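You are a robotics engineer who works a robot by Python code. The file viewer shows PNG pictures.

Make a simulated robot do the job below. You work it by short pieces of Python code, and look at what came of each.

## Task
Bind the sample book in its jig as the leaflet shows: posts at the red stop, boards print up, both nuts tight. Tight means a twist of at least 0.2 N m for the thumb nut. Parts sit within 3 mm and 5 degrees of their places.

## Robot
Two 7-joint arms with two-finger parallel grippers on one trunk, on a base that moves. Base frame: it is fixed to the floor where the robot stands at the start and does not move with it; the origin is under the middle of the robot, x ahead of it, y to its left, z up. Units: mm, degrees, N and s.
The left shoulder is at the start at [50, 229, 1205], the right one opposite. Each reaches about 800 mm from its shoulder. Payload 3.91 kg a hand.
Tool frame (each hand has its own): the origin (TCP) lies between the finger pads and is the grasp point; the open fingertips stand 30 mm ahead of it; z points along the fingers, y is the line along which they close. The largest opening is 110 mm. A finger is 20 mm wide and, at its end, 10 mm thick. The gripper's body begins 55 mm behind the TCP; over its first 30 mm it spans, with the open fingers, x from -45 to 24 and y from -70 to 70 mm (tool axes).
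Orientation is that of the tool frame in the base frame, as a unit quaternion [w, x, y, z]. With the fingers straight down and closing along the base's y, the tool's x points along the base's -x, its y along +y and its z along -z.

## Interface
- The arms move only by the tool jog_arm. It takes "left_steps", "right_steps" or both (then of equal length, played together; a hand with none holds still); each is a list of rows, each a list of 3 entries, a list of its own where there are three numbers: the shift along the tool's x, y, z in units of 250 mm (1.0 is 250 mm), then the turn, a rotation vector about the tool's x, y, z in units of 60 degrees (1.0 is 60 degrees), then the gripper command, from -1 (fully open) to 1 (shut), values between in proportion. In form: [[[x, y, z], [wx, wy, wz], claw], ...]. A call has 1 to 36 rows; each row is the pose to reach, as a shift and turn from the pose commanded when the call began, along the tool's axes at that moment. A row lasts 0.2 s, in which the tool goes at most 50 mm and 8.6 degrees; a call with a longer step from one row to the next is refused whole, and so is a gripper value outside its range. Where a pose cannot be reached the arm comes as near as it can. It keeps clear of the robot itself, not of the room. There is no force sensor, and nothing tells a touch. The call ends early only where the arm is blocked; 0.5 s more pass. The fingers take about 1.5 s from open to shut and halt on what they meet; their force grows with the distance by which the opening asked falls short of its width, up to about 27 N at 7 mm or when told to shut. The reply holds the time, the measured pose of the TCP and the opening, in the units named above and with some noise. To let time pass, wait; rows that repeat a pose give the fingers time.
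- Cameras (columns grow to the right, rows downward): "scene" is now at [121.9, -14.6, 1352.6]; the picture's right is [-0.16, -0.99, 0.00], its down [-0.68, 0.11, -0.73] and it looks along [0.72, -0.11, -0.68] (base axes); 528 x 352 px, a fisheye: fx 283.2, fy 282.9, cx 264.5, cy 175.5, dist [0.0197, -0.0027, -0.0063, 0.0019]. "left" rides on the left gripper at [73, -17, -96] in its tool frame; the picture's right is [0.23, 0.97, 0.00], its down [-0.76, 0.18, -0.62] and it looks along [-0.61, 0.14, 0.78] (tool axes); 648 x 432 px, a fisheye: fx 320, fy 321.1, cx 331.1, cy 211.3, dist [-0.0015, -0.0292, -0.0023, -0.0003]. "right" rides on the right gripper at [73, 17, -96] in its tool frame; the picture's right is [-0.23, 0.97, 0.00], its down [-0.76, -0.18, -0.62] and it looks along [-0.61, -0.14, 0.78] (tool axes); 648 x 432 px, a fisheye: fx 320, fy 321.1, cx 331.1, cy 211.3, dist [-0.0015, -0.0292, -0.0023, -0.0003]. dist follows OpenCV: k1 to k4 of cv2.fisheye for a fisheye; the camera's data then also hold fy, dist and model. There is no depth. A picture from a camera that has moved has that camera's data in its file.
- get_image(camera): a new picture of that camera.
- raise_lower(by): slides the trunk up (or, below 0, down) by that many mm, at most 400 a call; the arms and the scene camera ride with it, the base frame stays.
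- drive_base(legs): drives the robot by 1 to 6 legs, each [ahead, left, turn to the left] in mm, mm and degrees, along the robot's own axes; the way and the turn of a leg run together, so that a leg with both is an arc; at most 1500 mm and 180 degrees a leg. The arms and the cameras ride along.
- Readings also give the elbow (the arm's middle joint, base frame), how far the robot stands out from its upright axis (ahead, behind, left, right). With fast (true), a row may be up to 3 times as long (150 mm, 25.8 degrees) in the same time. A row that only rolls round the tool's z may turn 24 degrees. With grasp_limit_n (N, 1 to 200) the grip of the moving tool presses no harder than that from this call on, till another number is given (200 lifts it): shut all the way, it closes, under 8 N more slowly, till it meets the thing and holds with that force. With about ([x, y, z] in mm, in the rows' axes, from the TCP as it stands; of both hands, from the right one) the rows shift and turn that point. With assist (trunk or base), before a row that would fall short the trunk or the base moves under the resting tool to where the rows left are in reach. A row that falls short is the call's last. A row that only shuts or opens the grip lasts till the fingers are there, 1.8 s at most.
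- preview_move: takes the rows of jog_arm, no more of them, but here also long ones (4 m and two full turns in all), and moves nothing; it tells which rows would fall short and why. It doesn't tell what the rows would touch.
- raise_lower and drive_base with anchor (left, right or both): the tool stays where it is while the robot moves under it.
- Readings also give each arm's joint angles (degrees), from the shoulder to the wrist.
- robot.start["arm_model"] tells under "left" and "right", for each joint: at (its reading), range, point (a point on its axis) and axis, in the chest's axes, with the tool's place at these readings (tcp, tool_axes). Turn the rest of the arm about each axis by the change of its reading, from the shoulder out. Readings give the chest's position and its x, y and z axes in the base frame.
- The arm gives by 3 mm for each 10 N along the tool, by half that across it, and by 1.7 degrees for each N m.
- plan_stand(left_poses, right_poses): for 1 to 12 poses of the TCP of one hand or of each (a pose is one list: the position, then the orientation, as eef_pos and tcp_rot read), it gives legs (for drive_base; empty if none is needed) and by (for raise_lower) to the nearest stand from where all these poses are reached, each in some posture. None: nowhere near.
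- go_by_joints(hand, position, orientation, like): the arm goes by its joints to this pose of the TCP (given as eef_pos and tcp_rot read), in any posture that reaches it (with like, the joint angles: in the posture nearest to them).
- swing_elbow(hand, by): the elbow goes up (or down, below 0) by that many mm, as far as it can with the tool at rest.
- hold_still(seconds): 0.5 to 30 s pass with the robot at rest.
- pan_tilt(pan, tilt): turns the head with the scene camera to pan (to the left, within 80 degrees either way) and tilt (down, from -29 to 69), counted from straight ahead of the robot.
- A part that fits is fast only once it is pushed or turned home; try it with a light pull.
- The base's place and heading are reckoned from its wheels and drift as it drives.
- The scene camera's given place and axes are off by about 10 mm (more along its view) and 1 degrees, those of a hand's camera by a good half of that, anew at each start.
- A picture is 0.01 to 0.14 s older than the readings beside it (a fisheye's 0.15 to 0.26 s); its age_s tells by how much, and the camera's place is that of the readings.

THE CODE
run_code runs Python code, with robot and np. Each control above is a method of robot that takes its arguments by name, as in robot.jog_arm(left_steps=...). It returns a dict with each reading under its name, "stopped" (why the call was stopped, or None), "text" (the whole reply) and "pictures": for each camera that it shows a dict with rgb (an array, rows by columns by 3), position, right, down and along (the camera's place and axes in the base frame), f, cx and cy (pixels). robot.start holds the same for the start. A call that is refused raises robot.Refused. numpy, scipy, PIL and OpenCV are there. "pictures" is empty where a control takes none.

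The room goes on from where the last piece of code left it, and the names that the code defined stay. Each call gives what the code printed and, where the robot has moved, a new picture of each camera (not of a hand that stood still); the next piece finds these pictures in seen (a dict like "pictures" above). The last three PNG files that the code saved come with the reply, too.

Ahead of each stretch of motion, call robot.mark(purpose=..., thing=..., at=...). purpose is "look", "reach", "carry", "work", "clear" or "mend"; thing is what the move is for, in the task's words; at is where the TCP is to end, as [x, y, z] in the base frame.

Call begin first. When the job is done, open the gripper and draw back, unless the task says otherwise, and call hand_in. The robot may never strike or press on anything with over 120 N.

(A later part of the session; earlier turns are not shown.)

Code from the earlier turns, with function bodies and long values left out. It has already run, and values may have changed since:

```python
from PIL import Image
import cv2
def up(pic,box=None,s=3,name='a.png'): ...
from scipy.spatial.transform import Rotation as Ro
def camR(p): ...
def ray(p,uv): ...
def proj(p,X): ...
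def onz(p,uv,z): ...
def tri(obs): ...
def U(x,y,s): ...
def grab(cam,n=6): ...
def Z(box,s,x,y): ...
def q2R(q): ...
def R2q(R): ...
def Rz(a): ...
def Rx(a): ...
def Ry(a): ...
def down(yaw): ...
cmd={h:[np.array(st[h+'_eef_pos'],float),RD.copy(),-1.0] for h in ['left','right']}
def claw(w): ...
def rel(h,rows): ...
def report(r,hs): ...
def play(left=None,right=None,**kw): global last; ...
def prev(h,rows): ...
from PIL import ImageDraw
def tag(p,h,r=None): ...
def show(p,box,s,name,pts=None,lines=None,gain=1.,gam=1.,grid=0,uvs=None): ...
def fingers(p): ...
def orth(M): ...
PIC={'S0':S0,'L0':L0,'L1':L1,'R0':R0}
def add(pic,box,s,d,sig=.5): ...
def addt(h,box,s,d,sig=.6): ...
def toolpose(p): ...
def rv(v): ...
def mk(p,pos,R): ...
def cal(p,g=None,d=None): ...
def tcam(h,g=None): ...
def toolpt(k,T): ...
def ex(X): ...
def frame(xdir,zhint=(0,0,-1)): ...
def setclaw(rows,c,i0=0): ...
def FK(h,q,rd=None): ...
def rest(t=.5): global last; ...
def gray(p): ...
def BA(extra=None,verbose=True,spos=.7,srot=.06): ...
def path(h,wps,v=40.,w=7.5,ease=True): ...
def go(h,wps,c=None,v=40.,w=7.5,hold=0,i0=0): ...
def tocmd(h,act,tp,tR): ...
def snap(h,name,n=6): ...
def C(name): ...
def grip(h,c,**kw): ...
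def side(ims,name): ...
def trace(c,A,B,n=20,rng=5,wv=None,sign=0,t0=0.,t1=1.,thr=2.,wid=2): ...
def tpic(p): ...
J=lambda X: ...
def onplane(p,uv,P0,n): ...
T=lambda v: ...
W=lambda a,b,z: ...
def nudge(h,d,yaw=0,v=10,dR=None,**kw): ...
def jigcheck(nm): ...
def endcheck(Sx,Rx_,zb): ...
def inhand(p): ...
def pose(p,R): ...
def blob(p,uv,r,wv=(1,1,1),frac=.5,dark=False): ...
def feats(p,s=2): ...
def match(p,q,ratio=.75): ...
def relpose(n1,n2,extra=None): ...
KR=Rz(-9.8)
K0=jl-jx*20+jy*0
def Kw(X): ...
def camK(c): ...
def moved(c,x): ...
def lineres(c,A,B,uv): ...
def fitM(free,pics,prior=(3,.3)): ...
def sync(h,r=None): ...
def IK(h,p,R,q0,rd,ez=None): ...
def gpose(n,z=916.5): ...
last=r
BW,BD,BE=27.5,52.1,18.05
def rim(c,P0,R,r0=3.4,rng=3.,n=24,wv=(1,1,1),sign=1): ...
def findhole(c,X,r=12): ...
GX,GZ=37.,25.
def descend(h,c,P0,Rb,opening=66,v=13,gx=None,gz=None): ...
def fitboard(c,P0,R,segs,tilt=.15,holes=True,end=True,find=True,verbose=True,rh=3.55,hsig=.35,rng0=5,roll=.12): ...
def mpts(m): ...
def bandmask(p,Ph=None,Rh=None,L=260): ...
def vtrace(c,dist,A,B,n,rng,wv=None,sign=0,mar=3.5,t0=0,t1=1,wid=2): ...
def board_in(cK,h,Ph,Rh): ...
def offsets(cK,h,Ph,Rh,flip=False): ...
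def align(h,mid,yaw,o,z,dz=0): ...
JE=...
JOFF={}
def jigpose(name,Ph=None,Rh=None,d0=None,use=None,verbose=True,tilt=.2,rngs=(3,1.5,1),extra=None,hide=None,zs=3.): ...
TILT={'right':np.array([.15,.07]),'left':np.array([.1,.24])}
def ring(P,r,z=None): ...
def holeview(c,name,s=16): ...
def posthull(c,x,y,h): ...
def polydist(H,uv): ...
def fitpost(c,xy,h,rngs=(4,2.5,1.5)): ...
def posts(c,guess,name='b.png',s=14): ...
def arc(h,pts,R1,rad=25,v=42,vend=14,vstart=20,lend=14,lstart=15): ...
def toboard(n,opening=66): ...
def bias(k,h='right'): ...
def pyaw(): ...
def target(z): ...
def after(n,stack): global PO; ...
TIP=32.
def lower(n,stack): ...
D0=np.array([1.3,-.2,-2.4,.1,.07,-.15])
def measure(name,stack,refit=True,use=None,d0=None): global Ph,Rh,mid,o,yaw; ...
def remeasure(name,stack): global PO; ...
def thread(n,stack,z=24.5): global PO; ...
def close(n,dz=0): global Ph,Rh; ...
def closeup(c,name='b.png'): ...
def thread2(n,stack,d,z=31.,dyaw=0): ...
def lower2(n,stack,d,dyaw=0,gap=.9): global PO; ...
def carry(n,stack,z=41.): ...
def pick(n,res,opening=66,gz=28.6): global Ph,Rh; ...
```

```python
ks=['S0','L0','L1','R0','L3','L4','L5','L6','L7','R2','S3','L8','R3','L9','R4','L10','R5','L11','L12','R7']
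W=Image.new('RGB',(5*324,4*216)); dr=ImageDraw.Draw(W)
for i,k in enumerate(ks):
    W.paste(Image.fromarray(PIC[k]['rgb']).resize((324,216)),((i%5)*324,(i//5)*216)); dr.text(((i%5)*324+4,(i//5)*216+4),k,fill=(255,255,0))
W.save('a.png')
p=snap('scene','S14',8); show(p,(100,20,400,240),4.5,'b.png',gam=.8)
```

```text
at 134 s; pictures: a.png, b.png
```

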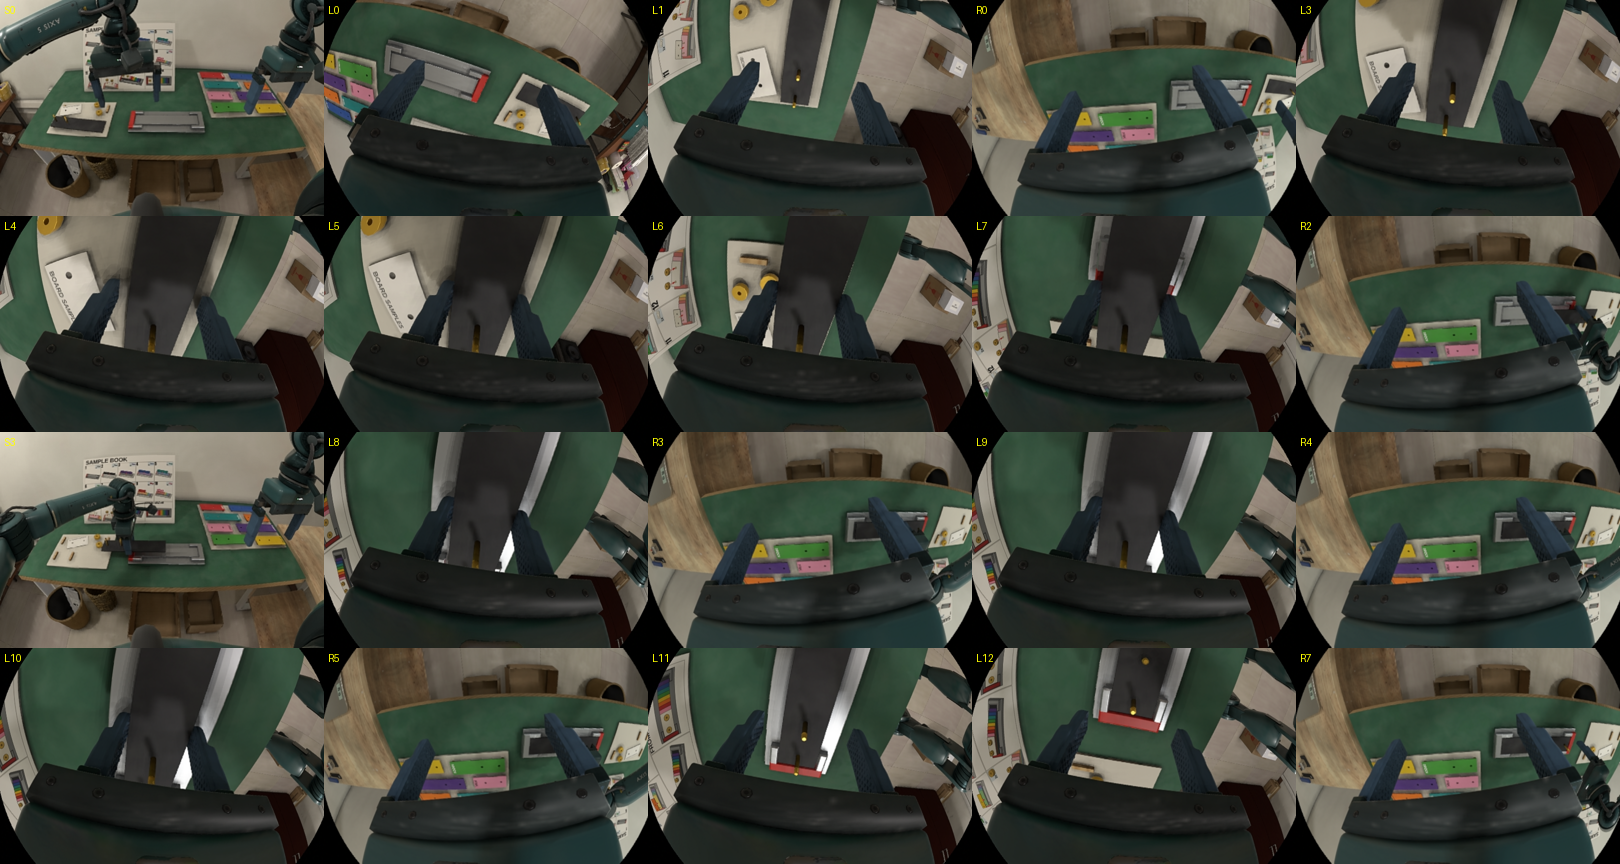

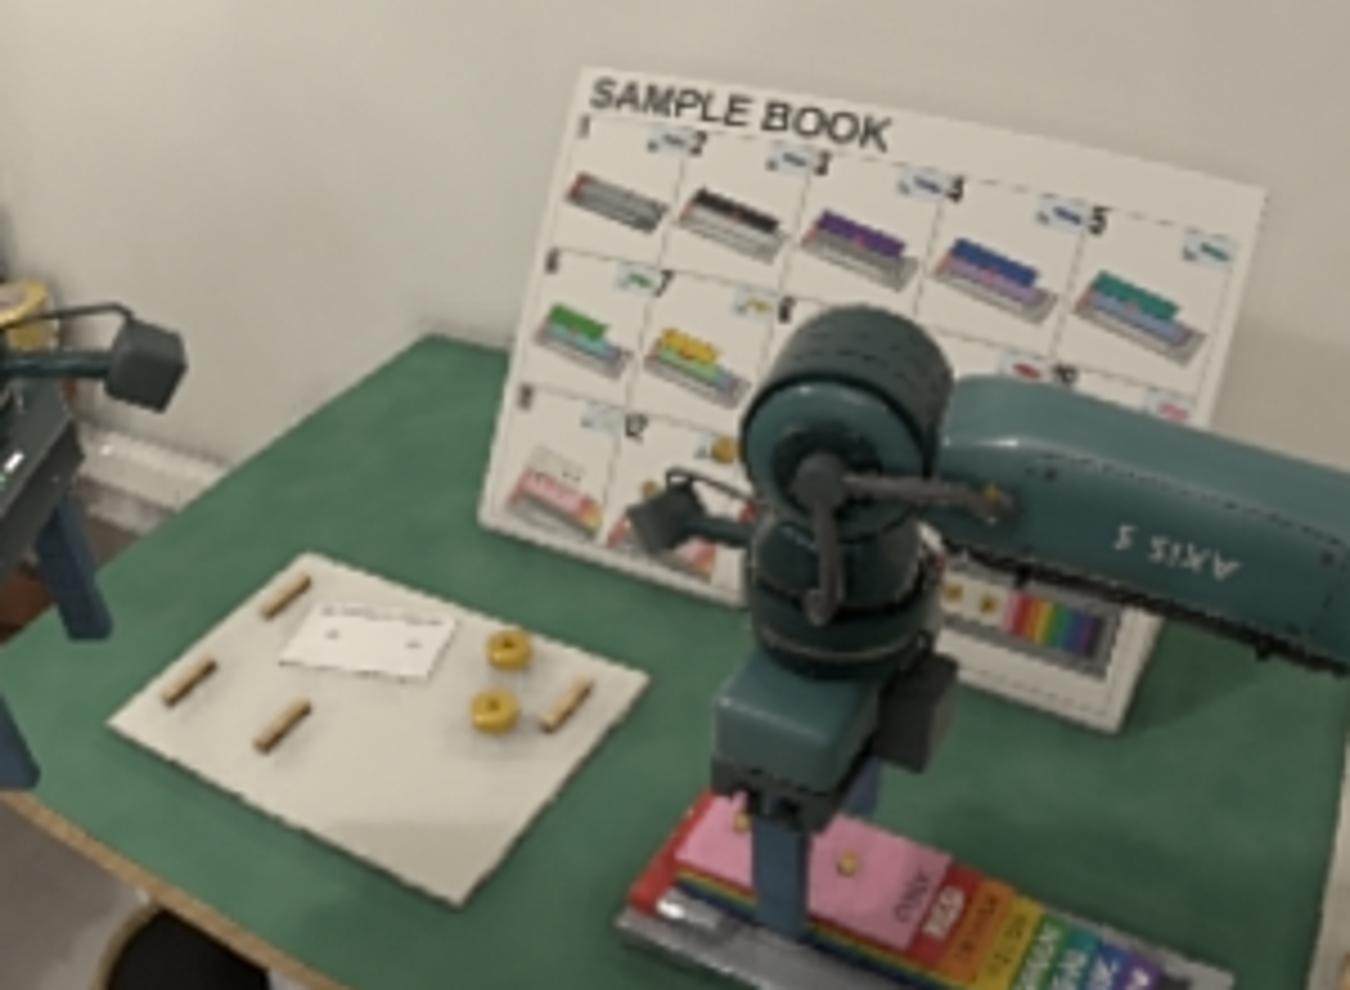

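```python
def view(c,look,up,fov,size=(700,500),gam=.8):
    z=np.array(look,float)-c['position']; z/=np.linalg.norm(z); x=np.cross(z,up); x/=np.linalg.norm(x); y=np.cross(z,x)
    f=size[0]/2/np.tan(np.radians(fov/2)); u,v=np.meshgrid(np.arange(size[0])-size[0]/2,np.arange(size[1])-size[1]/2)
    D=z+x*(u/f)[...,None]+y*(v/f)[...,None]
    uv=proj(c,(c['position']+D*300).reshape(-1,3)).reshape(size[1],size[0],2).astype(np.float32)
    im=cv2.remap(c['rgbf'].astype(np.float32),uv[...,0],uv[...,1],cv2.INTER_CUBIC)
    return Image.fromarray((255*(np.clip(im,0,255)/255)**gam).astype(np.uint8))
c1=cal(PIC['a_pink']); d=ray(c1,np.array([[625.,140]]))[0] if np.ndim(ray(c1,np.array([[625.,140]])))>1 else ray(c1,np.array([625.,140]))
a=view(c1,c1['position']+d*300,[0,0,1],50)
c2=cal(PIC['L6']); d=np.ravel(ray(c2,np.array([[45.,190]]))); b=view(c2,c2['position']+d*300,[0,0,1],70)
c3=cal(PIC['L7']); d=np.ravel(ray(c3,np.array([[35.,250]]))); e=view(c3,c3['position']+d*300,[0,0,1],70)
c4=cal(PIC['L6']); d=np.ravel(ray(c4,np.array([[205.,140]]))); g=view(c4,c4['position']+d*300,[0,0,1],30)
W=Image.new('RGB',(1400,1000))
for i,x in enumerate((a,b,e,g)): W.paste(x,((i%2)*700,(i//2)*500))
W.save('a.png')
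```

```text
at 134 s; pictures: a.png
```

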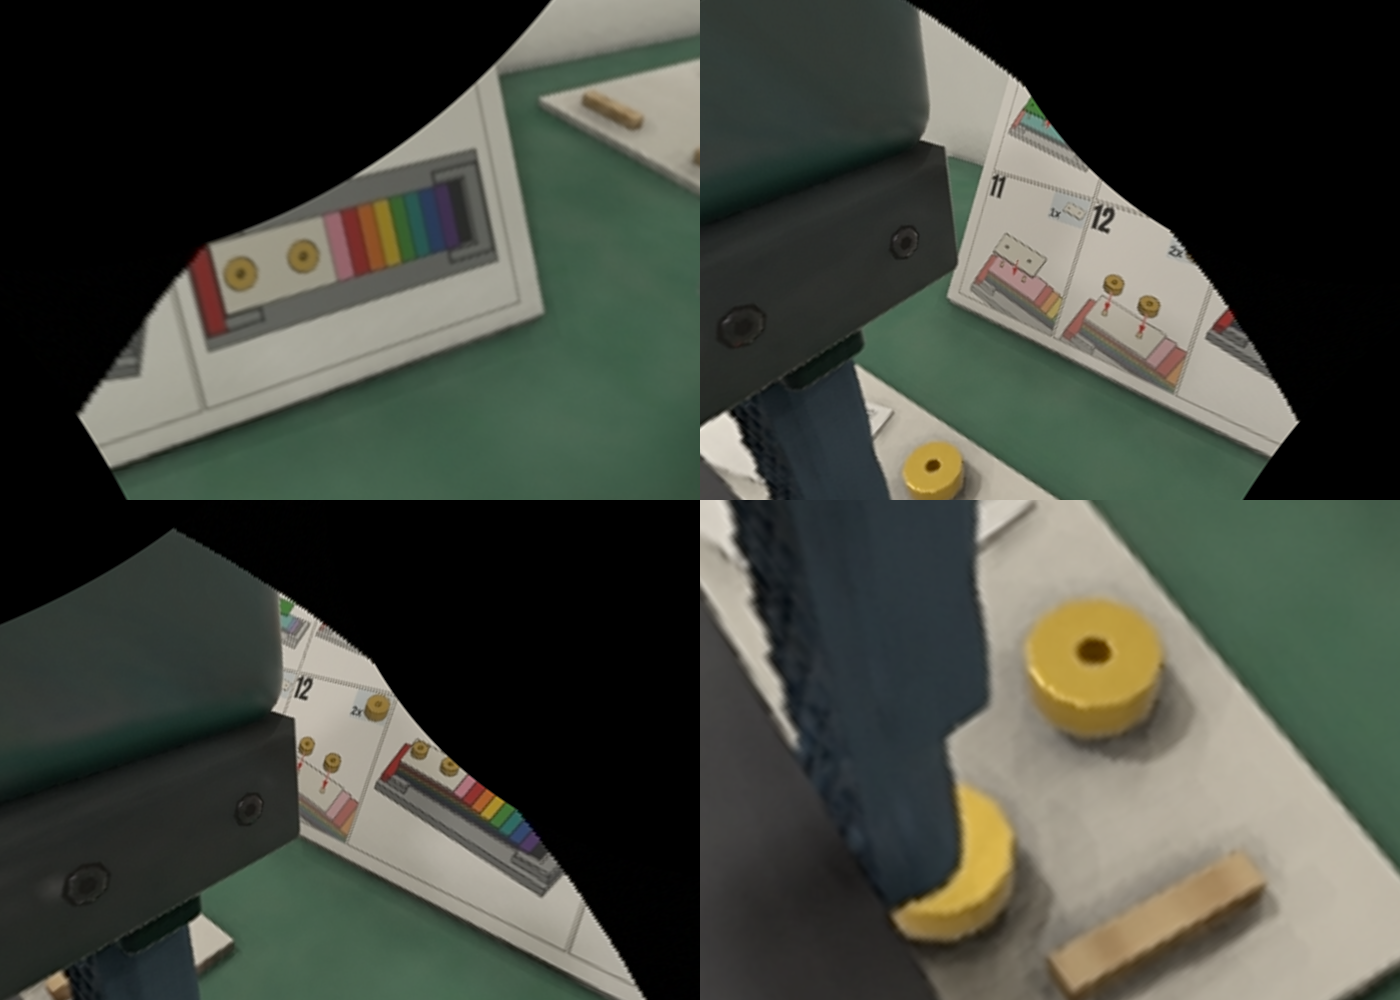

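```python
p=cmd['right'][0]; g=np.array([490.,-235.,1045.])
robot.mark(purpose='clear',thing='pink board',at=g.tolist())
rows=go('right',arc('right',[[p[0],p[1],1015],g],cmd['right'][1],rad=30,v=44,vend=20))
rr=robot.preview_move(right_steps=rel('right',rows)); print(rr['text'][:200])
if 'every row' in rr['text']:
    play(right=rows); print(last['right_elbow'],last['stands out'])
    robot.mark(purpose='reach',thing='white cover board',at=[651.,267.,914.])
    last=robot.drive_base(legs=[[21,77,-29]]); print(last['text'][:1200]); sync('left'); sync('right')
    pl=snap('left','L20',6); ps=snap('scene','S15',6); show(pl,None,2,'a.png',gam=.8)
```

```text
every row is in reach
right pos [ 489.1 -233.5 1045. ] err [-0.9  1.5  0. ] rot err [0.17 0.15 0.02] w 65.6 q [74.4, 68.2, -67.0, 133.1, -88.3, 100.1, 10.6]
t 136.8 stopped None chest [83.8, -158.8, 1209.8] base [81.0, -159.4, 27.2]
[474.7, -530.2, 1181.8] [574.0, 295.0, 488.0, 575.0]
time: 138.7
left_eef_pos: [608.0, 128.1, 1049.6]
left_tcp_rot: [0.0, -0.644, 0.765, -0.003]
left_width: 80.1
left_joint angles: [94.1, 42.7, -90.6, 88.2, -87.0, 92.0, -52.6]
left_elbow: [391.1, 334.9, 1227.8]
right_eef_pos: [408.1, -344.4, 1045.6]
right_tcp_rot: [-0.001, 0.899, 0.438, 0.0]
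right_width: 65.6
right_joint angles: [74.4, 68.2, -67.0, 133.1, -88.2, 100.1, 10.6]
right_elbow: [254.6, -600.1, 1183.5]
trunk travel left (down, up): [-430.0, 73.0]
robot x, y, heading: [89.1, -85.6, -1.4]
stands out: [574.0, 295.0, 487.0, 575.0]
chest position: [86.9, -82.7, 1209.5]
chest axes: [[0.9997, -0.0261, 0.0001], [0.0261, 0.9997, 0.0], [-0.0001, 0.0, 1.0]]
head pan, tilt: [-8.9, 43.2]
at 139 s; pictures: scene, right, left, a.png
```

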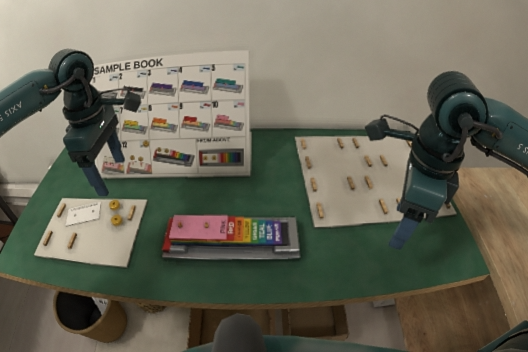

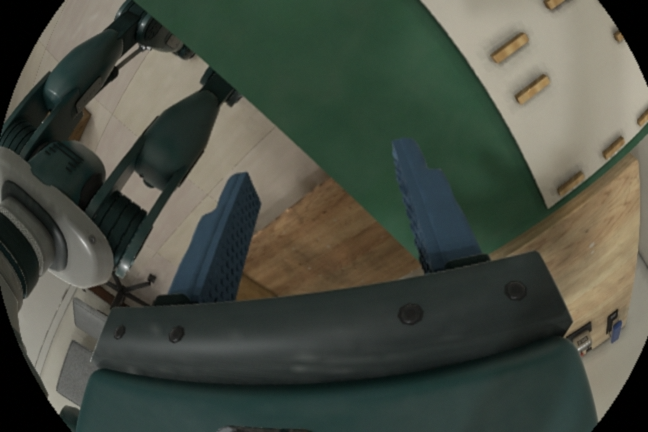

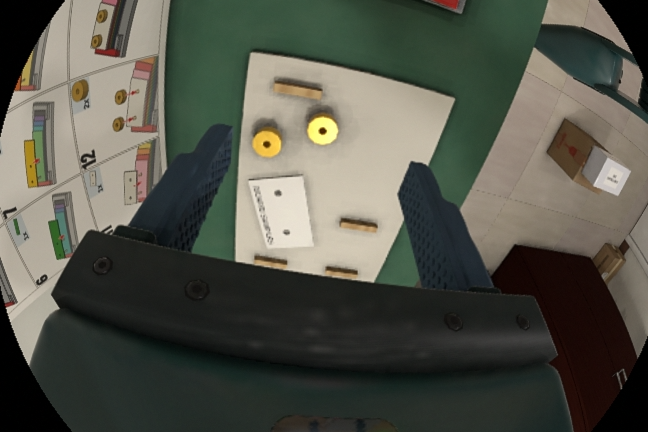

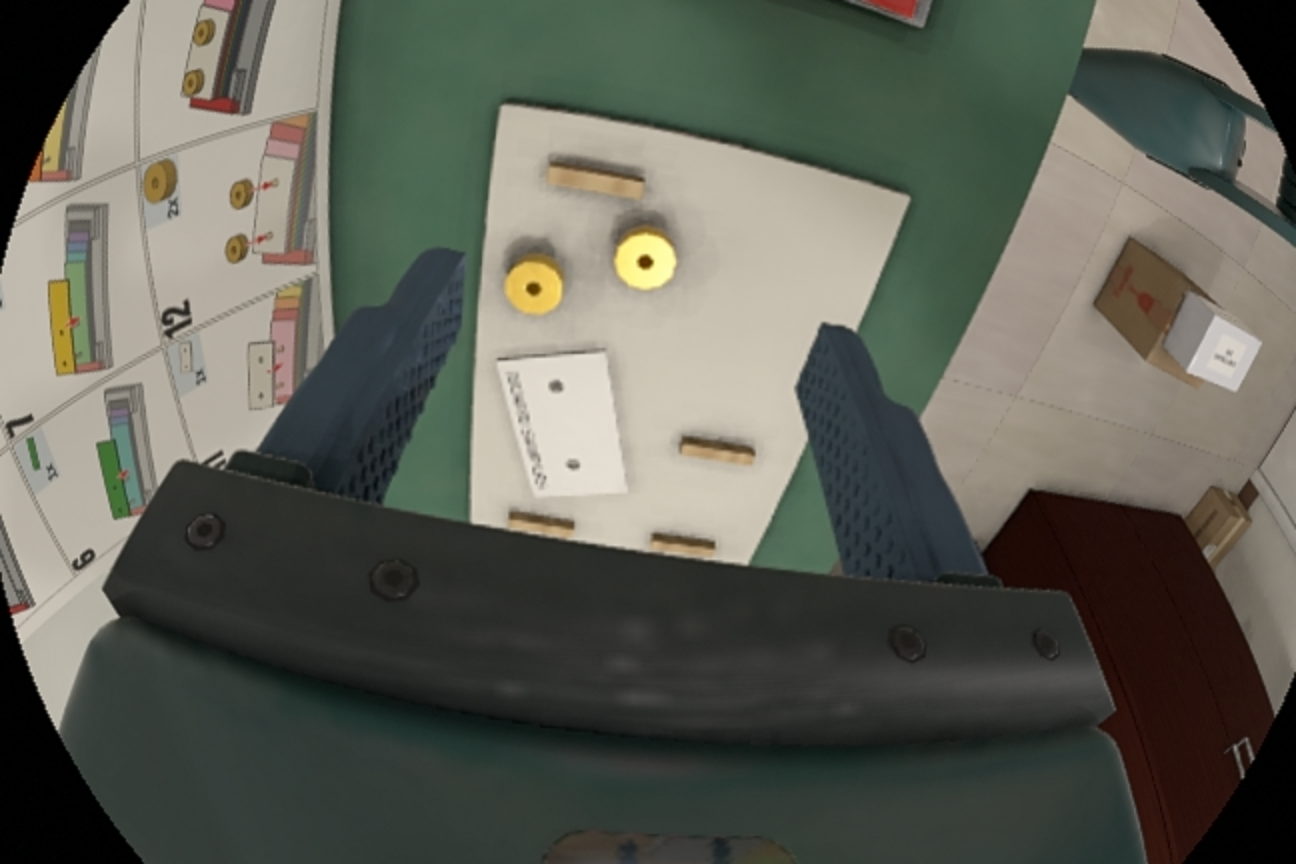

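```python
print(JE,TILT,JOFF,D0,GX,GZ,BW,BE,TIP)
c=cal(PIC['L20'])
cor=np.array([(498,359),(606,350),(627,492),(534,496)])/2-.25
for z in (882,885,890): 
    Q=onz(c,cor,z); print(z,Q.ravel(),np.linalg.norm(Q-np.roll(Q,1,0),axis=1))
print('leaflet foot',onz(c,np.array([(170,10),(164,80),(166,168)],float),878))
print('nuts',onz(c,np.array([(645,262),(534,289)])/2-.25,897))
show(c,(220,40,400,290),5,'a.png',gam=1.2,grid=10)
```

```text
[('cF', 'cF2', (1, 0, 0), 0.03, 0.55, 60, 3), ('cN', 'cN2', (1, 0, 0), 0.012, 0.5, 70, 3), ('cF', 'cN', (1, -1, 0.5), 0.05, 0.95, 22, 2), ('rFi', 'rNi', (0, 0.5, 0.5), 0.08, 0.92, 16, 1.5), ('rFi', 'rFo', (1, -0.6, -0.4), 0.25, 0.75, 4, 2.5), ('rNi', 'rNo', (1, -0.6, -0.4), 0.25, 0.75, 4, 2.5), ('bF0', 'bN0', (1, -0.6, -0.4), 0.08, 0.92, 16, 1.5), ('xF', 'yF', (1, -0.6, -0.4), 0.2, 0.8, 6, 2.5), ('xN', 'yN', (1, -0.6, -0.4), 0.2, 0.8, 6, 2.5), ('xF', 'xN', (1, -0.6, -0.4), 0.06, 0.94, 18, 2.5)] {'right': array([0.15, 0.07]), 'left': array([0.1 , 0.24])} {} [ 1.3  -0.2  -2.4   0.1   0.07 -0.15] 37.0 25.0 27.5 18.05 32.0
882 [678.4  228.46 882.   624.31 221.18 882.   612.07 315.89 882.   666.69 322.68 882.  ] [94.95 54.57 95.5  55.04]
885 [677.59 226.51 885.   624.12 219.31 885.   612.02 312.94 885.   666.02 319.66 885.  ] [93.87 53.95 94.41 54.42]
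890 [676.24 223.25 890.   623.8  216.19 890.   611.93 308.03 890.   664.9  314.62 890.  ] [92.06 52.91 92.6  53.37]
leaflet foot [[742.86  58.43 878.  ]
 [754.84 123.97 878.  ]
 [771.12 218.97 878.  ]]
nuts [[607.41 167.37 897.  ]
 [655.14 181.82 897.  ]]
at 139 s; pictures: a.png
```

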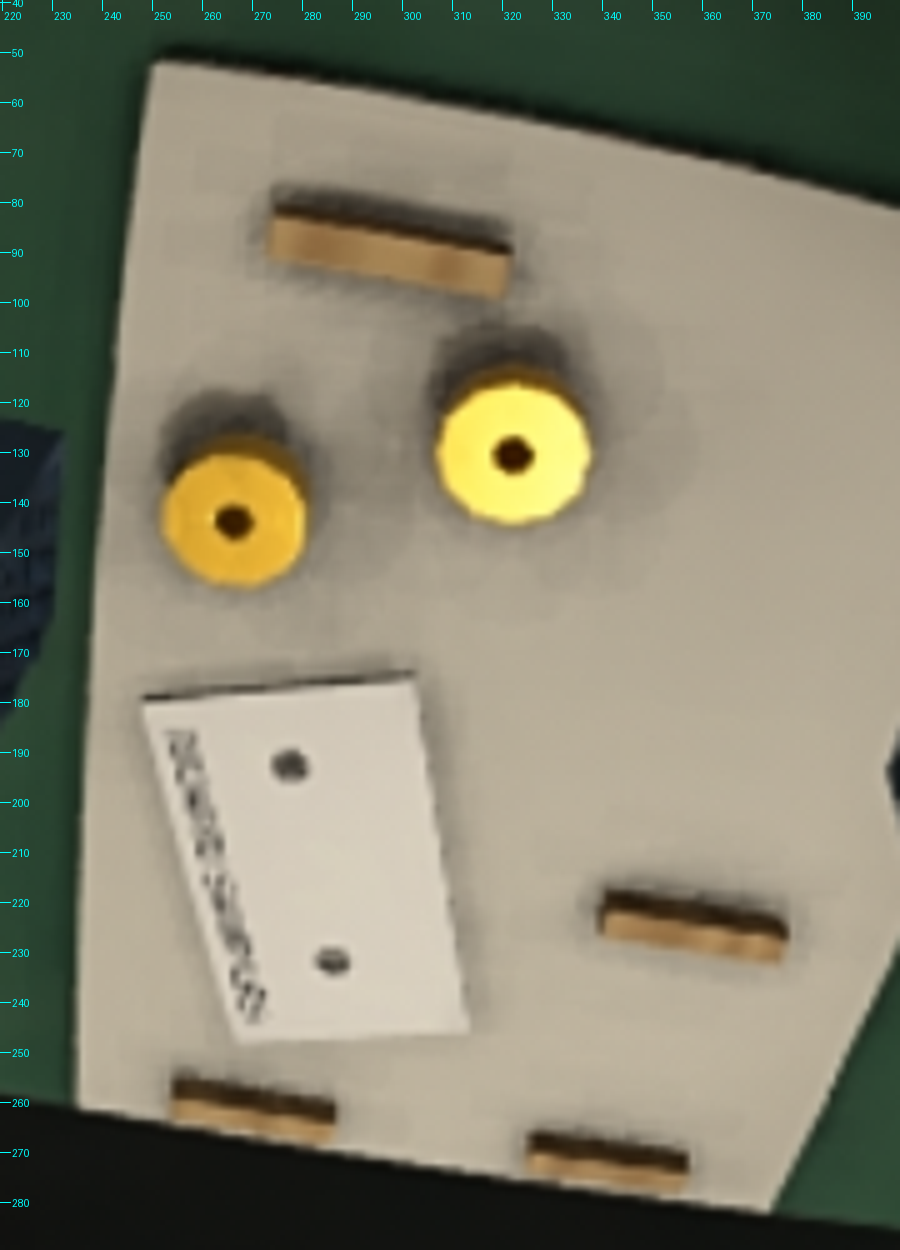

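```python
hA,_=blob(c,np.array([277.5,192.5]),6,dark=True); hB,_=blob(c,np.array([286.,232]),6,dark=True); print(hA,hB)
for z in (880,882,885):
    Q=onz(c,cor,z); H=onz(c,np.array([hA,hB]),z); ax=(H[1]-H[0]); L=np.linalg.norm(ax); ax/=L
    print(z,'holes',H.ravel(),L,'ends',(Q-H[0])@ax,'side',(Q-H[0])@np.cross([0,0,1],ax))
for k in ('L1','L3','L4','L5'):
    pass
side([show(PIC['L5'],(60,40,260,260),3.2,None,gam=1.2,grid=20),show(PIC['L1'],(150,0,350,220),3.2,None,gam=1.2,grid=20)],'a.png')
show(PIC['S15'],(25,185,165,275),9,'b.png',gam=1.1)
```

```text
[277.59 192.69] [286.15 231.94]
880 holes [650.1  244.94 880.   642.95 298.1  880.  ] 53.63449122256126 ends [-18.89 -18.9   77.33  76.78] side [-26.55  28.44  27.94 -27.52]
882 holes [649.78 243.52 882.   642.69 296.28 882.  ] 53.23005672018682 ends [-18.74 -18.75  76.75  76.2 ] side [-26.35  28.22  27.73 -27.31]
885 holes [649.3  241.4  885.   642.29 293.55 885.  ] 52.62340496662516 ends [-18.53 -18.54  75.87  75.33] side [-26.05  27.9   27.41 -27.  ]
at 139 s; pictures: a.png, b.png
```

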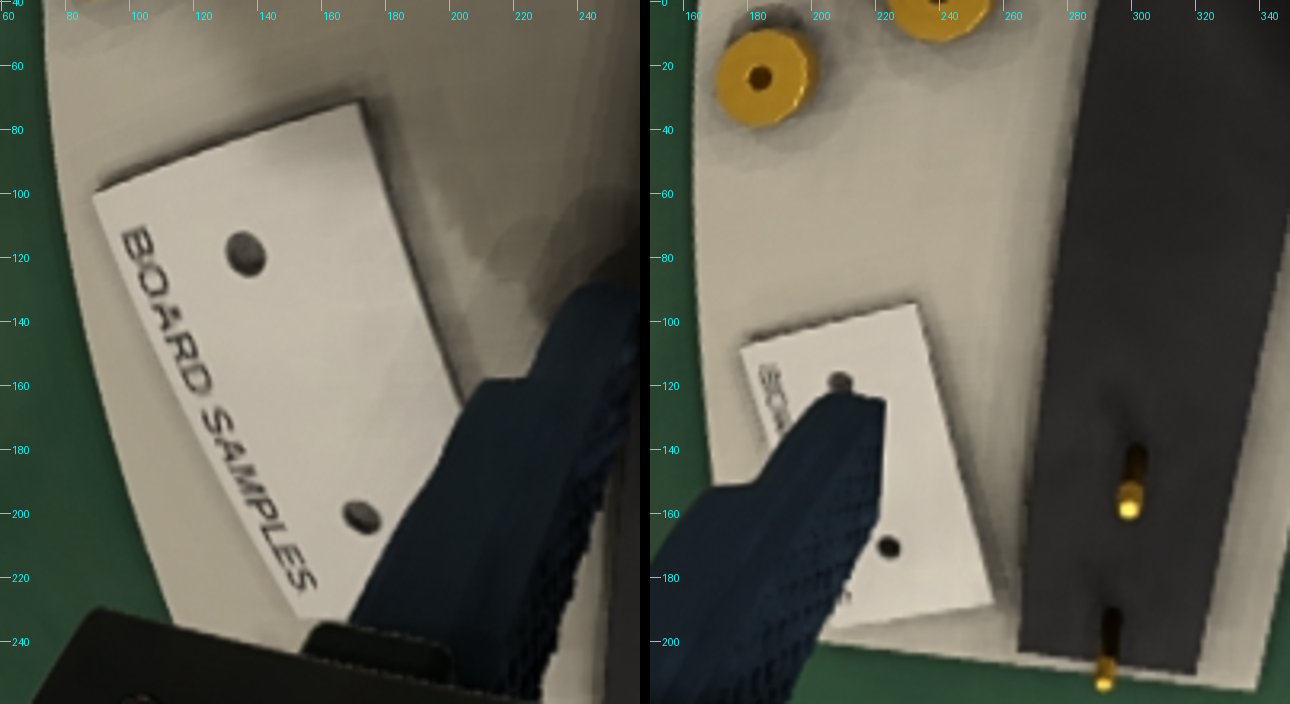

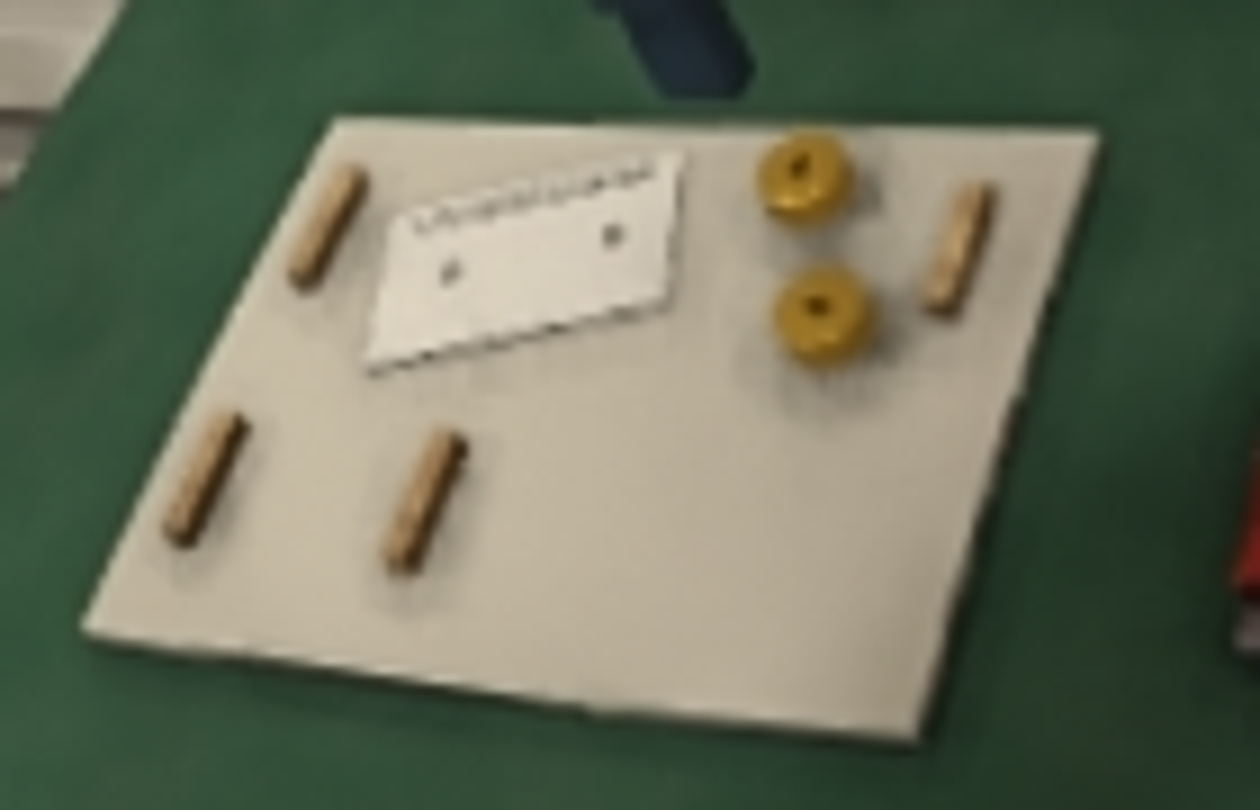

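```python
H=onz(c,np.array([hA,hB]),885); xw=(H[0]-H[1]); xw/=np.linalg.norm(xw); Rw=frame(xw)
print('rail',onz(c,np.array([(339,225),(377,232),(254,261),(287,266)],float),890))
g=H[0]-xw*37; g[2]=885+30+28; print(g,np.degrees(np.arctan2(-xw[1],-xw[0])))
rows=go('left',arc('left',[[g[0],g[1],978],g],Rw,rad=25,v=40,vend=11),c=claw(66))
# preview on to the jig
Rj=down(260.2); pj=K0+KR@[0,-37,70]
sv=[np.copy(a) for a in cmd['left']]
ext=[(g+[0,0,-28],Rw,0),(g+[0,0,50],Rw,0)]+[(g+[0,0,50]+(pj-g-[0,0,50])*f,Rz(162.6*f)@Rw,0) for f in np.linspace(.1,1,10)]+[(pj-[0,0,15],Rj,0)]
rr=robot.preview_move(left_steps=rel('left',rows+ext)); print(rr['text'][:600])
if 'every row' in rr['text']:
    robot.mark(purpose='reach',thing='white cover board',at=[float(g[0]),float(g[1]),912.])
    play(left=rows); pic=snap('left','h_white',8); c=cal(pic)
    P0,Rb,uv=fitboard(c,H[0],Rw,[(14,-25),(-62,-70)],tilt=.6)
    show(c,(130,0,500,300),3,'a.png',uvs=uv,gam=1.1,lines=fingers(c)); print('in tool',c['tR'].T@(P0-c['tp'])); print(last['text'][:700])
```

```text
rail [[585.46 276.11 890.  ]
 [543.63 284.05 890.  ]
 [682.42 338.24 890.  ]
 [642.75 343.89 890.  ]]
[644.37 278.07 943.  ] 97.66036836549573
left hand would fall short: row 23, 24 (row 23: joint 7 at its end (1 is at the shoulder); short by 3.0 mm and 35.0 degrees; another posture of the arm reaches the last pose; with assist the robot looks for a place from which the rows are in reach)
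at 139 s; pictures: scene
```

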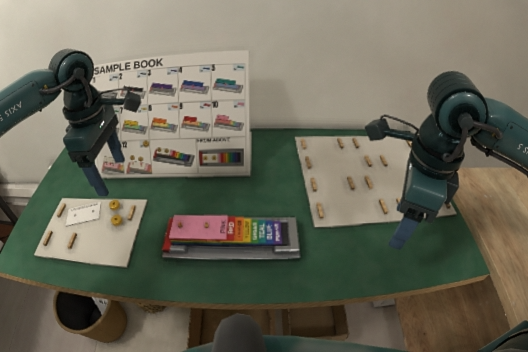

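```python
def pv(ext):
    rr=robot.preview_move(left_steps=rel('left',ext)); return rr['text'][:300]
def turnrows(p0,p1,y0,y1,n=10): return [(p0+(p1-p0)*f,down(y0+(y1-y0)*f),0) for f in np.linspace(0,1,n+1)[1:]]
p0=cmd['left'][0]; gu=g+[0,0,50]
print('A cw',pv(turnrows(p0,g,80.2,97.6,3)+turnrows(gu,pj,97.6,-99.8,12)))
print('B pre cw, then ccw',pv(turnrows(p0,g,80.2,-82.4,10)+turnrows(gu,pj,-82.4,80.2,12)))
print('C pre ccw, then cw',pv(turnrows(p0,g,80.2,277.6,10)+turnrows(gu,pj,277.6,80.2,12)))
for y1 in (200,220,240,260,-60,-100,-140,-160,-180): print(y1,pv(turnrows(p0,pj,80.2,80.2,3)+turnrows(pj,pj,80.2,y1,16)))
```

```text
A cw left hand would fall short: row 13, 14, 15 (row 13: joint 7 at its end (1 is at the shoulder); short by 17.0 mm and 10.0 degrees; another posture of the arm reaches the last pose; with assist the robot looks for a place from which the rows are in reach)
B pre cw, then ccw left hand would fall short: row 7, 8, 9, 10, 11, 12, 13, 14 (row 7: joint 7 at its end (1 is at the shoulder); short by 11.0 mm and 10.0 degrees; another posture of the arm reaches the last pose; with assist the robot looks for a place from which the rows are in reach)
C pre ccw, then cw left hand would fall short: row 10, 11, 12 (row 10: joint 7 at its end (1 is at the shoulder); short by 3.0 mm and 69.0 degrees; another posture of the arm reaches the last pose; with assist the robot looks for a place from which the rows are in reach)
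200 every row is in reach
220 every row is in reach
240 every row is in reach
260 every row is in reach
-60 every row is in reach
-100 left hand would fall short: row 17, 18, 19 (row 17: joint 7 at its end (1 is at the shoulder); short by 1.0 mm and 12.0 degrees; another posture of the arm reaches the last pose; with assist the robot looks for a place from which the rows are in reach)
-140 left hand would fall short: row 14, 15, 16, 17 (row 14: joint 7 at its end (1 is at the shoulder); short by 1.0 mm and 6.0 degrees; another posture of the arm reaches the last pose; with assist the robot looks for a place from which the rows are in reach)
-160 left hand would fall short: row 13, 14, 15 (row 13: joint 7 at its end (1 is at the shoulder); short by 0.0 mm and 5.0 degrees; another posture of the arm reaches the last pose; with assist the robot looks for a place from which the rows are in reach)
-180 left hand would fall short: row 13, 14, 15 (row 13: joint 7 at its end (1 is at the shoulder); short by 1.0 mm and 17.0 degrees; another posture of the arm reaches the last pose; with assist the robot looks for a place from which the rows are in reach)
at 139 s; pictures: scene
```

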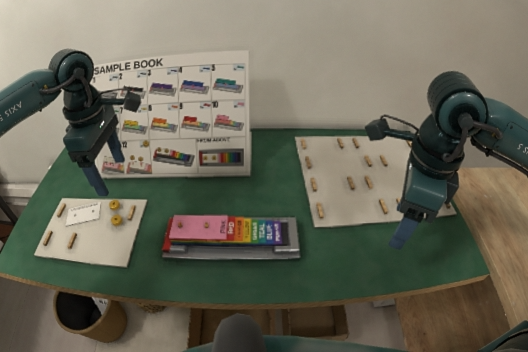

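```python
def rel(h,rows):
    p0,R0_,c0=cmd[h]; out=[]; pw=np.zeros(3)
    for p,R,c_ in rows:
        w=np.degrees(Ro.from_matrix(R0_.T@R).as_rotvec()); a=np.linalg.norm(w)
        if np.linalg.norm(pw)>120:
            ax=w/a if a>1e-6 else pw/np.linalg.norm(pw)
            w=min([ax*(a+360*k) for k in (-2,-1,0,1)],key=lambda v:np.linalg.norm(v-pw))
        pw=w; out.append([(R0_.T@(p-p0)/250).tolist(),(w/60).tolist(),float(np.clip(c_,-1,1))])
    return out
rr=robot.preview_move(left_steps=rel('left',rows+ext)); print(rr['text'][:600])
for y1 in (265,270,275,280,290): print(y1,pv(turnrows(p0,pj,80.2,80.2,3)+turnrows(pj,pj,80.2,y1,16)))
if 'every row' in rr['text']:
    robot.mark(purpose='reach',thing='white cover board',at=[float(g[0]),float(g[1]),912.])
    play(left=rows); pic=snap('left','h_white',8); c=cal(pic)
    P0,Rb,uv=fitboard(c,H[0],Rw,[(14,-25),(-62,-70)],tilt=.6)
    show(c,(130,0,500,300),3,'a.png',uvs=uv,gam=1.1,lines=fingers(c)); print('in tool',c['tR'].T@(P0-c['tp'])); print(last['text'][:700])
```

```text
every row is in reach
265 every row is in reach
270 every row is in reach
275 every row is in reach
280 every row is in reach
290 every row is in reach
left pos [644.9 277.  941.8] err [ 0.53 -1.07 -1.2 ] rot err [0.24 0.1  0.04] w 66.2 q [82.7, 50.0, -92.5, 69.2, -91.7, 80.9, -61.5]
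t 141.1 stopped None chest [87.0, -82.7, 1209.5] base [89.1, -85.5, -1.4]
board [649.49 239.11 884.67] yaw -82.41 z [-0.01  0.14] rh 3.80 [(0.01, 0.09, 13), (0.14, 0.04, 3), (-0.01, 0.08, 13), (-0.06, 0.01, 3), (-0.04, 0.04, 14), (0.03, 0.06, 24), (-0.03, 0.08, 24)]
in tool [38.42  0.38 56.96]
time: 141.1
left_eef_pos: [644.9, 277.0, 941.8]
left_tcp_rot: [-0.001, 0.753, -0.658, -0.002]
left_width: 66.2
left_joint angles: [82.7, 50.0, -92.5, 69.2, -91.7, 80.9, -61.5]
left_elbow: [361.9, 363.5, 1183.7]
right_eef_pos: [408.1, -344.4, 1045.5]
right_tcp_rot: [-0.001, 0.9, 0.437, 0.0]
right_width: 65.6
right_joint angles: [74.4, 68.2, -67.0, 133.1, -88.2, 100.1, 10.6]
right_elbow: [252.9, -598.1, 1182.1]
left joints allow a turn about the tool's z of: [110.0, -230.0]
trunk travel left (down, up): [-430.0, 73.0]
robot x, y, heading: [89.1, -85.5, -1.4]
stands out: [607.0, 295.0, 513.0, 575.0]
chest position: [87.0, -82.7, 1209.5]
chest axes: [[0.9997, -0.0264, 0.0], [0.0264, 0.9997, 0.0]
at 141 s; pictures: scene, left, a.png
```

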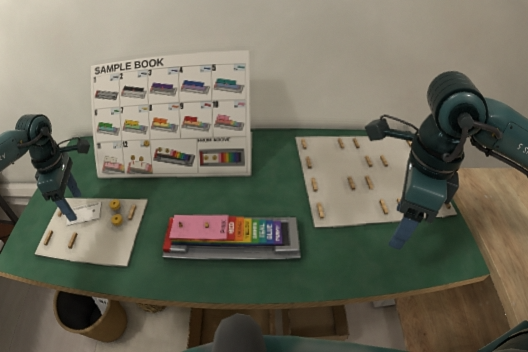

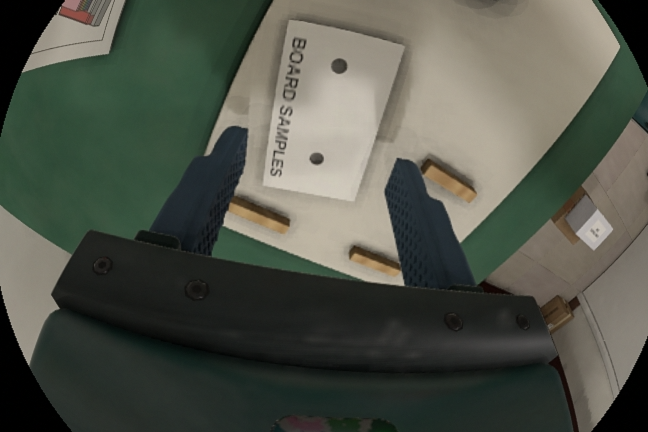

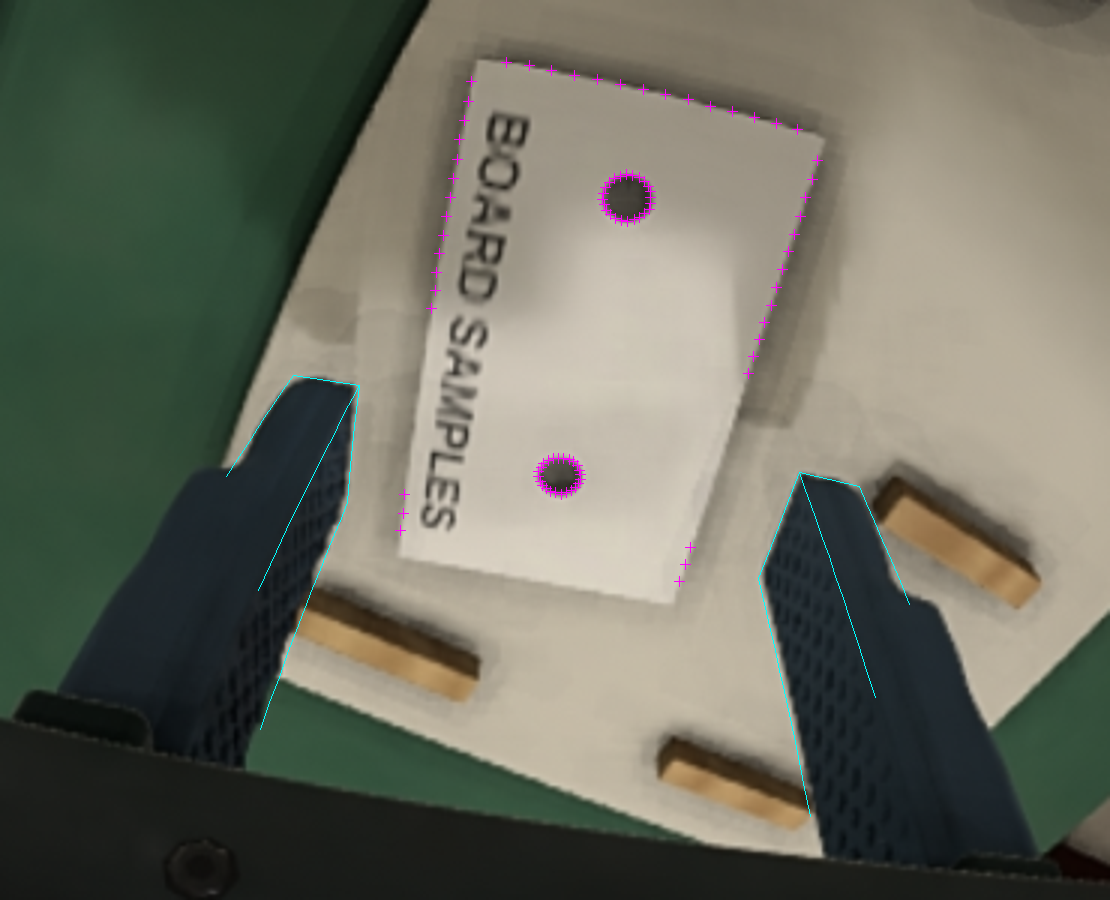

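```python
p,R,c0=cmd['left']
d=c['tR']@np.array([1.4,.3,0]); d[2]=0
play(left=go('left',[(p+d+[0,0,-20],R,14),(p+d+[0,0,-28.3],R,5)]))
t=tpic(snap('left','g_white',8)); Ph,Rh,uv=fitboard(t,(37,0,28.3),np.eye(3),[(14,-22)],tilt=.4,rh=3.7)
show(t,(180,0,480,270),4,'a.png',uvs=uv,gam=1.0)
```

```text
left pos [644.4 275.9 916.5] err [ 0.14 -0.74  1.8 ] rot err [0.24 0.1  0.04] w 66.2 q [79.9, 49.1, -93.0, 68.0, -92.4, 77.9, -61.5]
t 142.4 stopped None chest [87.0, -82.7, 1209.5] base [89.1, -85.5, -1.4]
board [36.54 -1.58 29.92] yaw 0.04 z [ 0.06 -0.01] rh 3.81 [(-0.02, 0.1, 12), (-0.0, 0.04, 12), (-0.09, 0.05, 14), (0.0, 0.11, 24), (-0.03, 0.08, 24)]
at 142 s; pictures: scene, left, a.png
```

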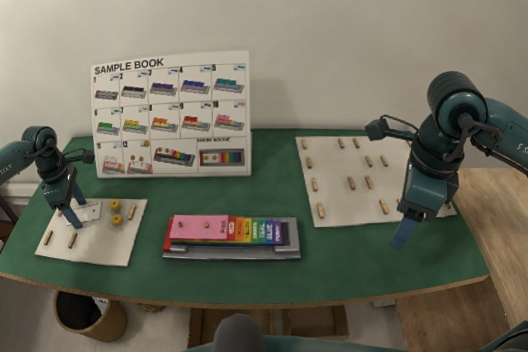

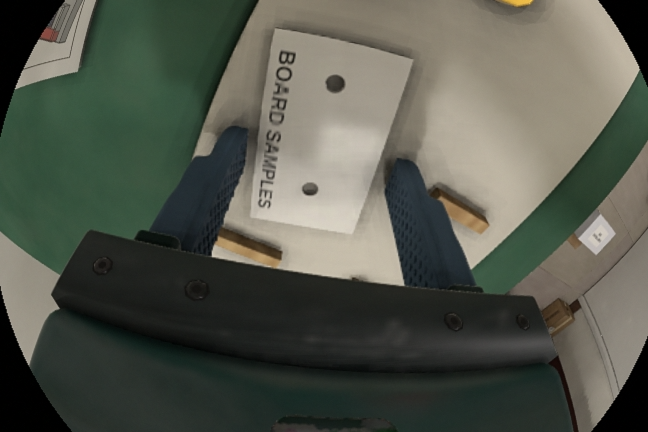

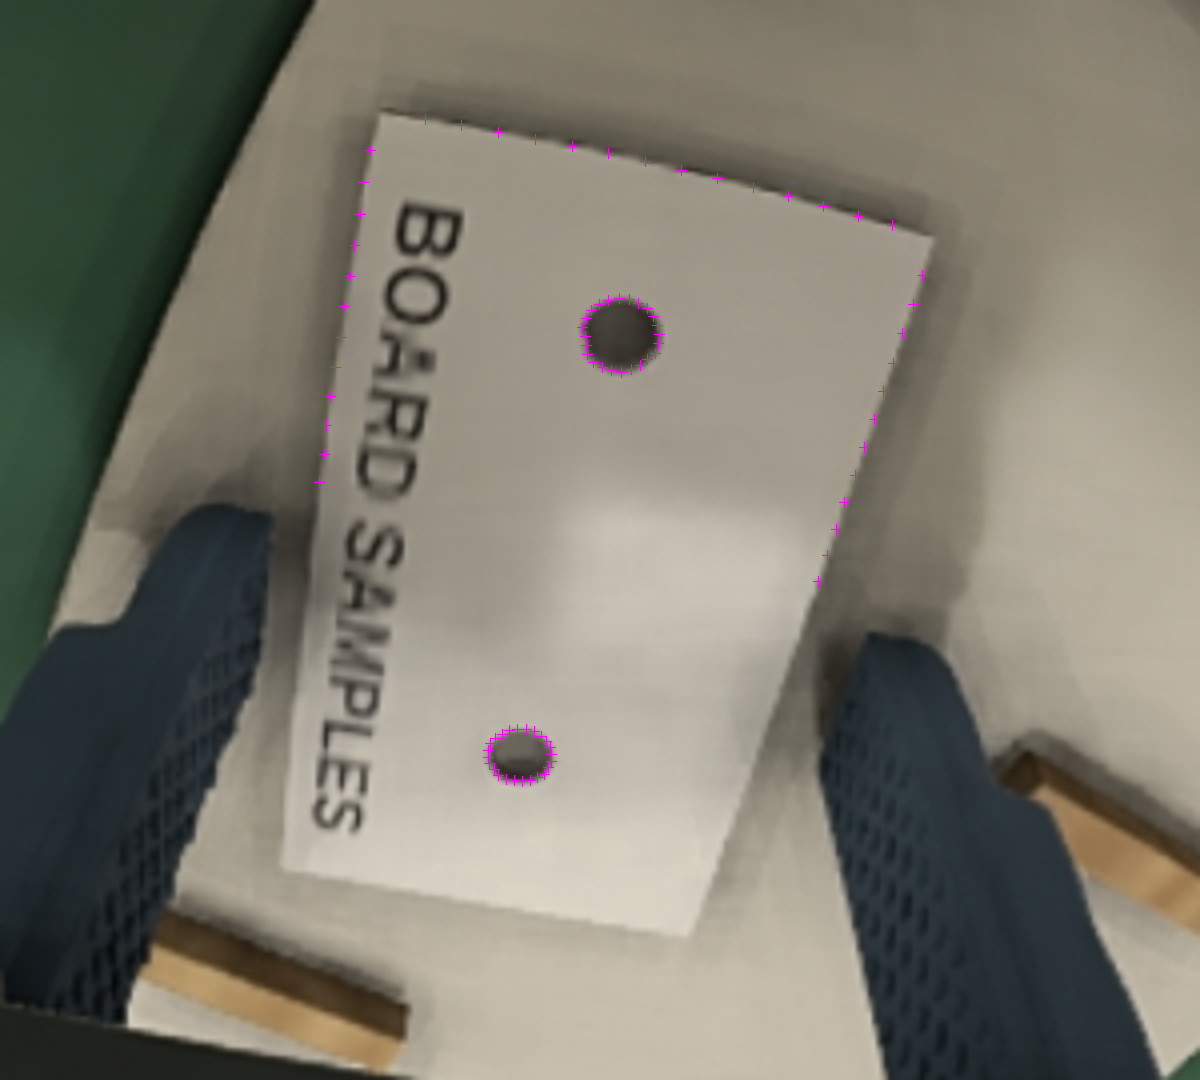

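```python
p,R,c0=cmd['left']
q=p+R@np.array([0,-.8,0])+[0,0,-1.2]
play(left=[(q,R,c0),(q+[0,0,-.01],R,c0),(q+[0,0,-.02],R,c0)])
t=tpic(snap('left','g2_white',8)); Ph,Rh,uv=fitboard(t,Ph,np.eye(3),[(14,-22)],tilt=.4,rh=3.7)
side([show(t,(200,105,280,200),7,None,gam=.8),show(t,(360,135,440,230),7,None,gam=.8)],'a.png')
```

```text
left pos [644.9 275.8 916.4] err [-0.15 -0.95  2.92] rot err [0.32 0.02 0.04] w 65.9 q [79.9, 49.0, -92.9, 67.8, -92.4, 77.9, -61.6]
t 143.1 stopped None chest [86.7, -82.7, 1209.5] base [89.1, -85.5, -1.4]
board [36.41 -1.16 29.94] yaw 0.14 z [-0.   -0.01] rh 3.82 [(-0.01, 0.07, 12), (-0.01, 0.04, 12), (-0.06, 0.07, 14), (0.01, 0.06, 24), (-0.01, 0.09, 24)]
at 143 s; pictures: scene, a.png
```

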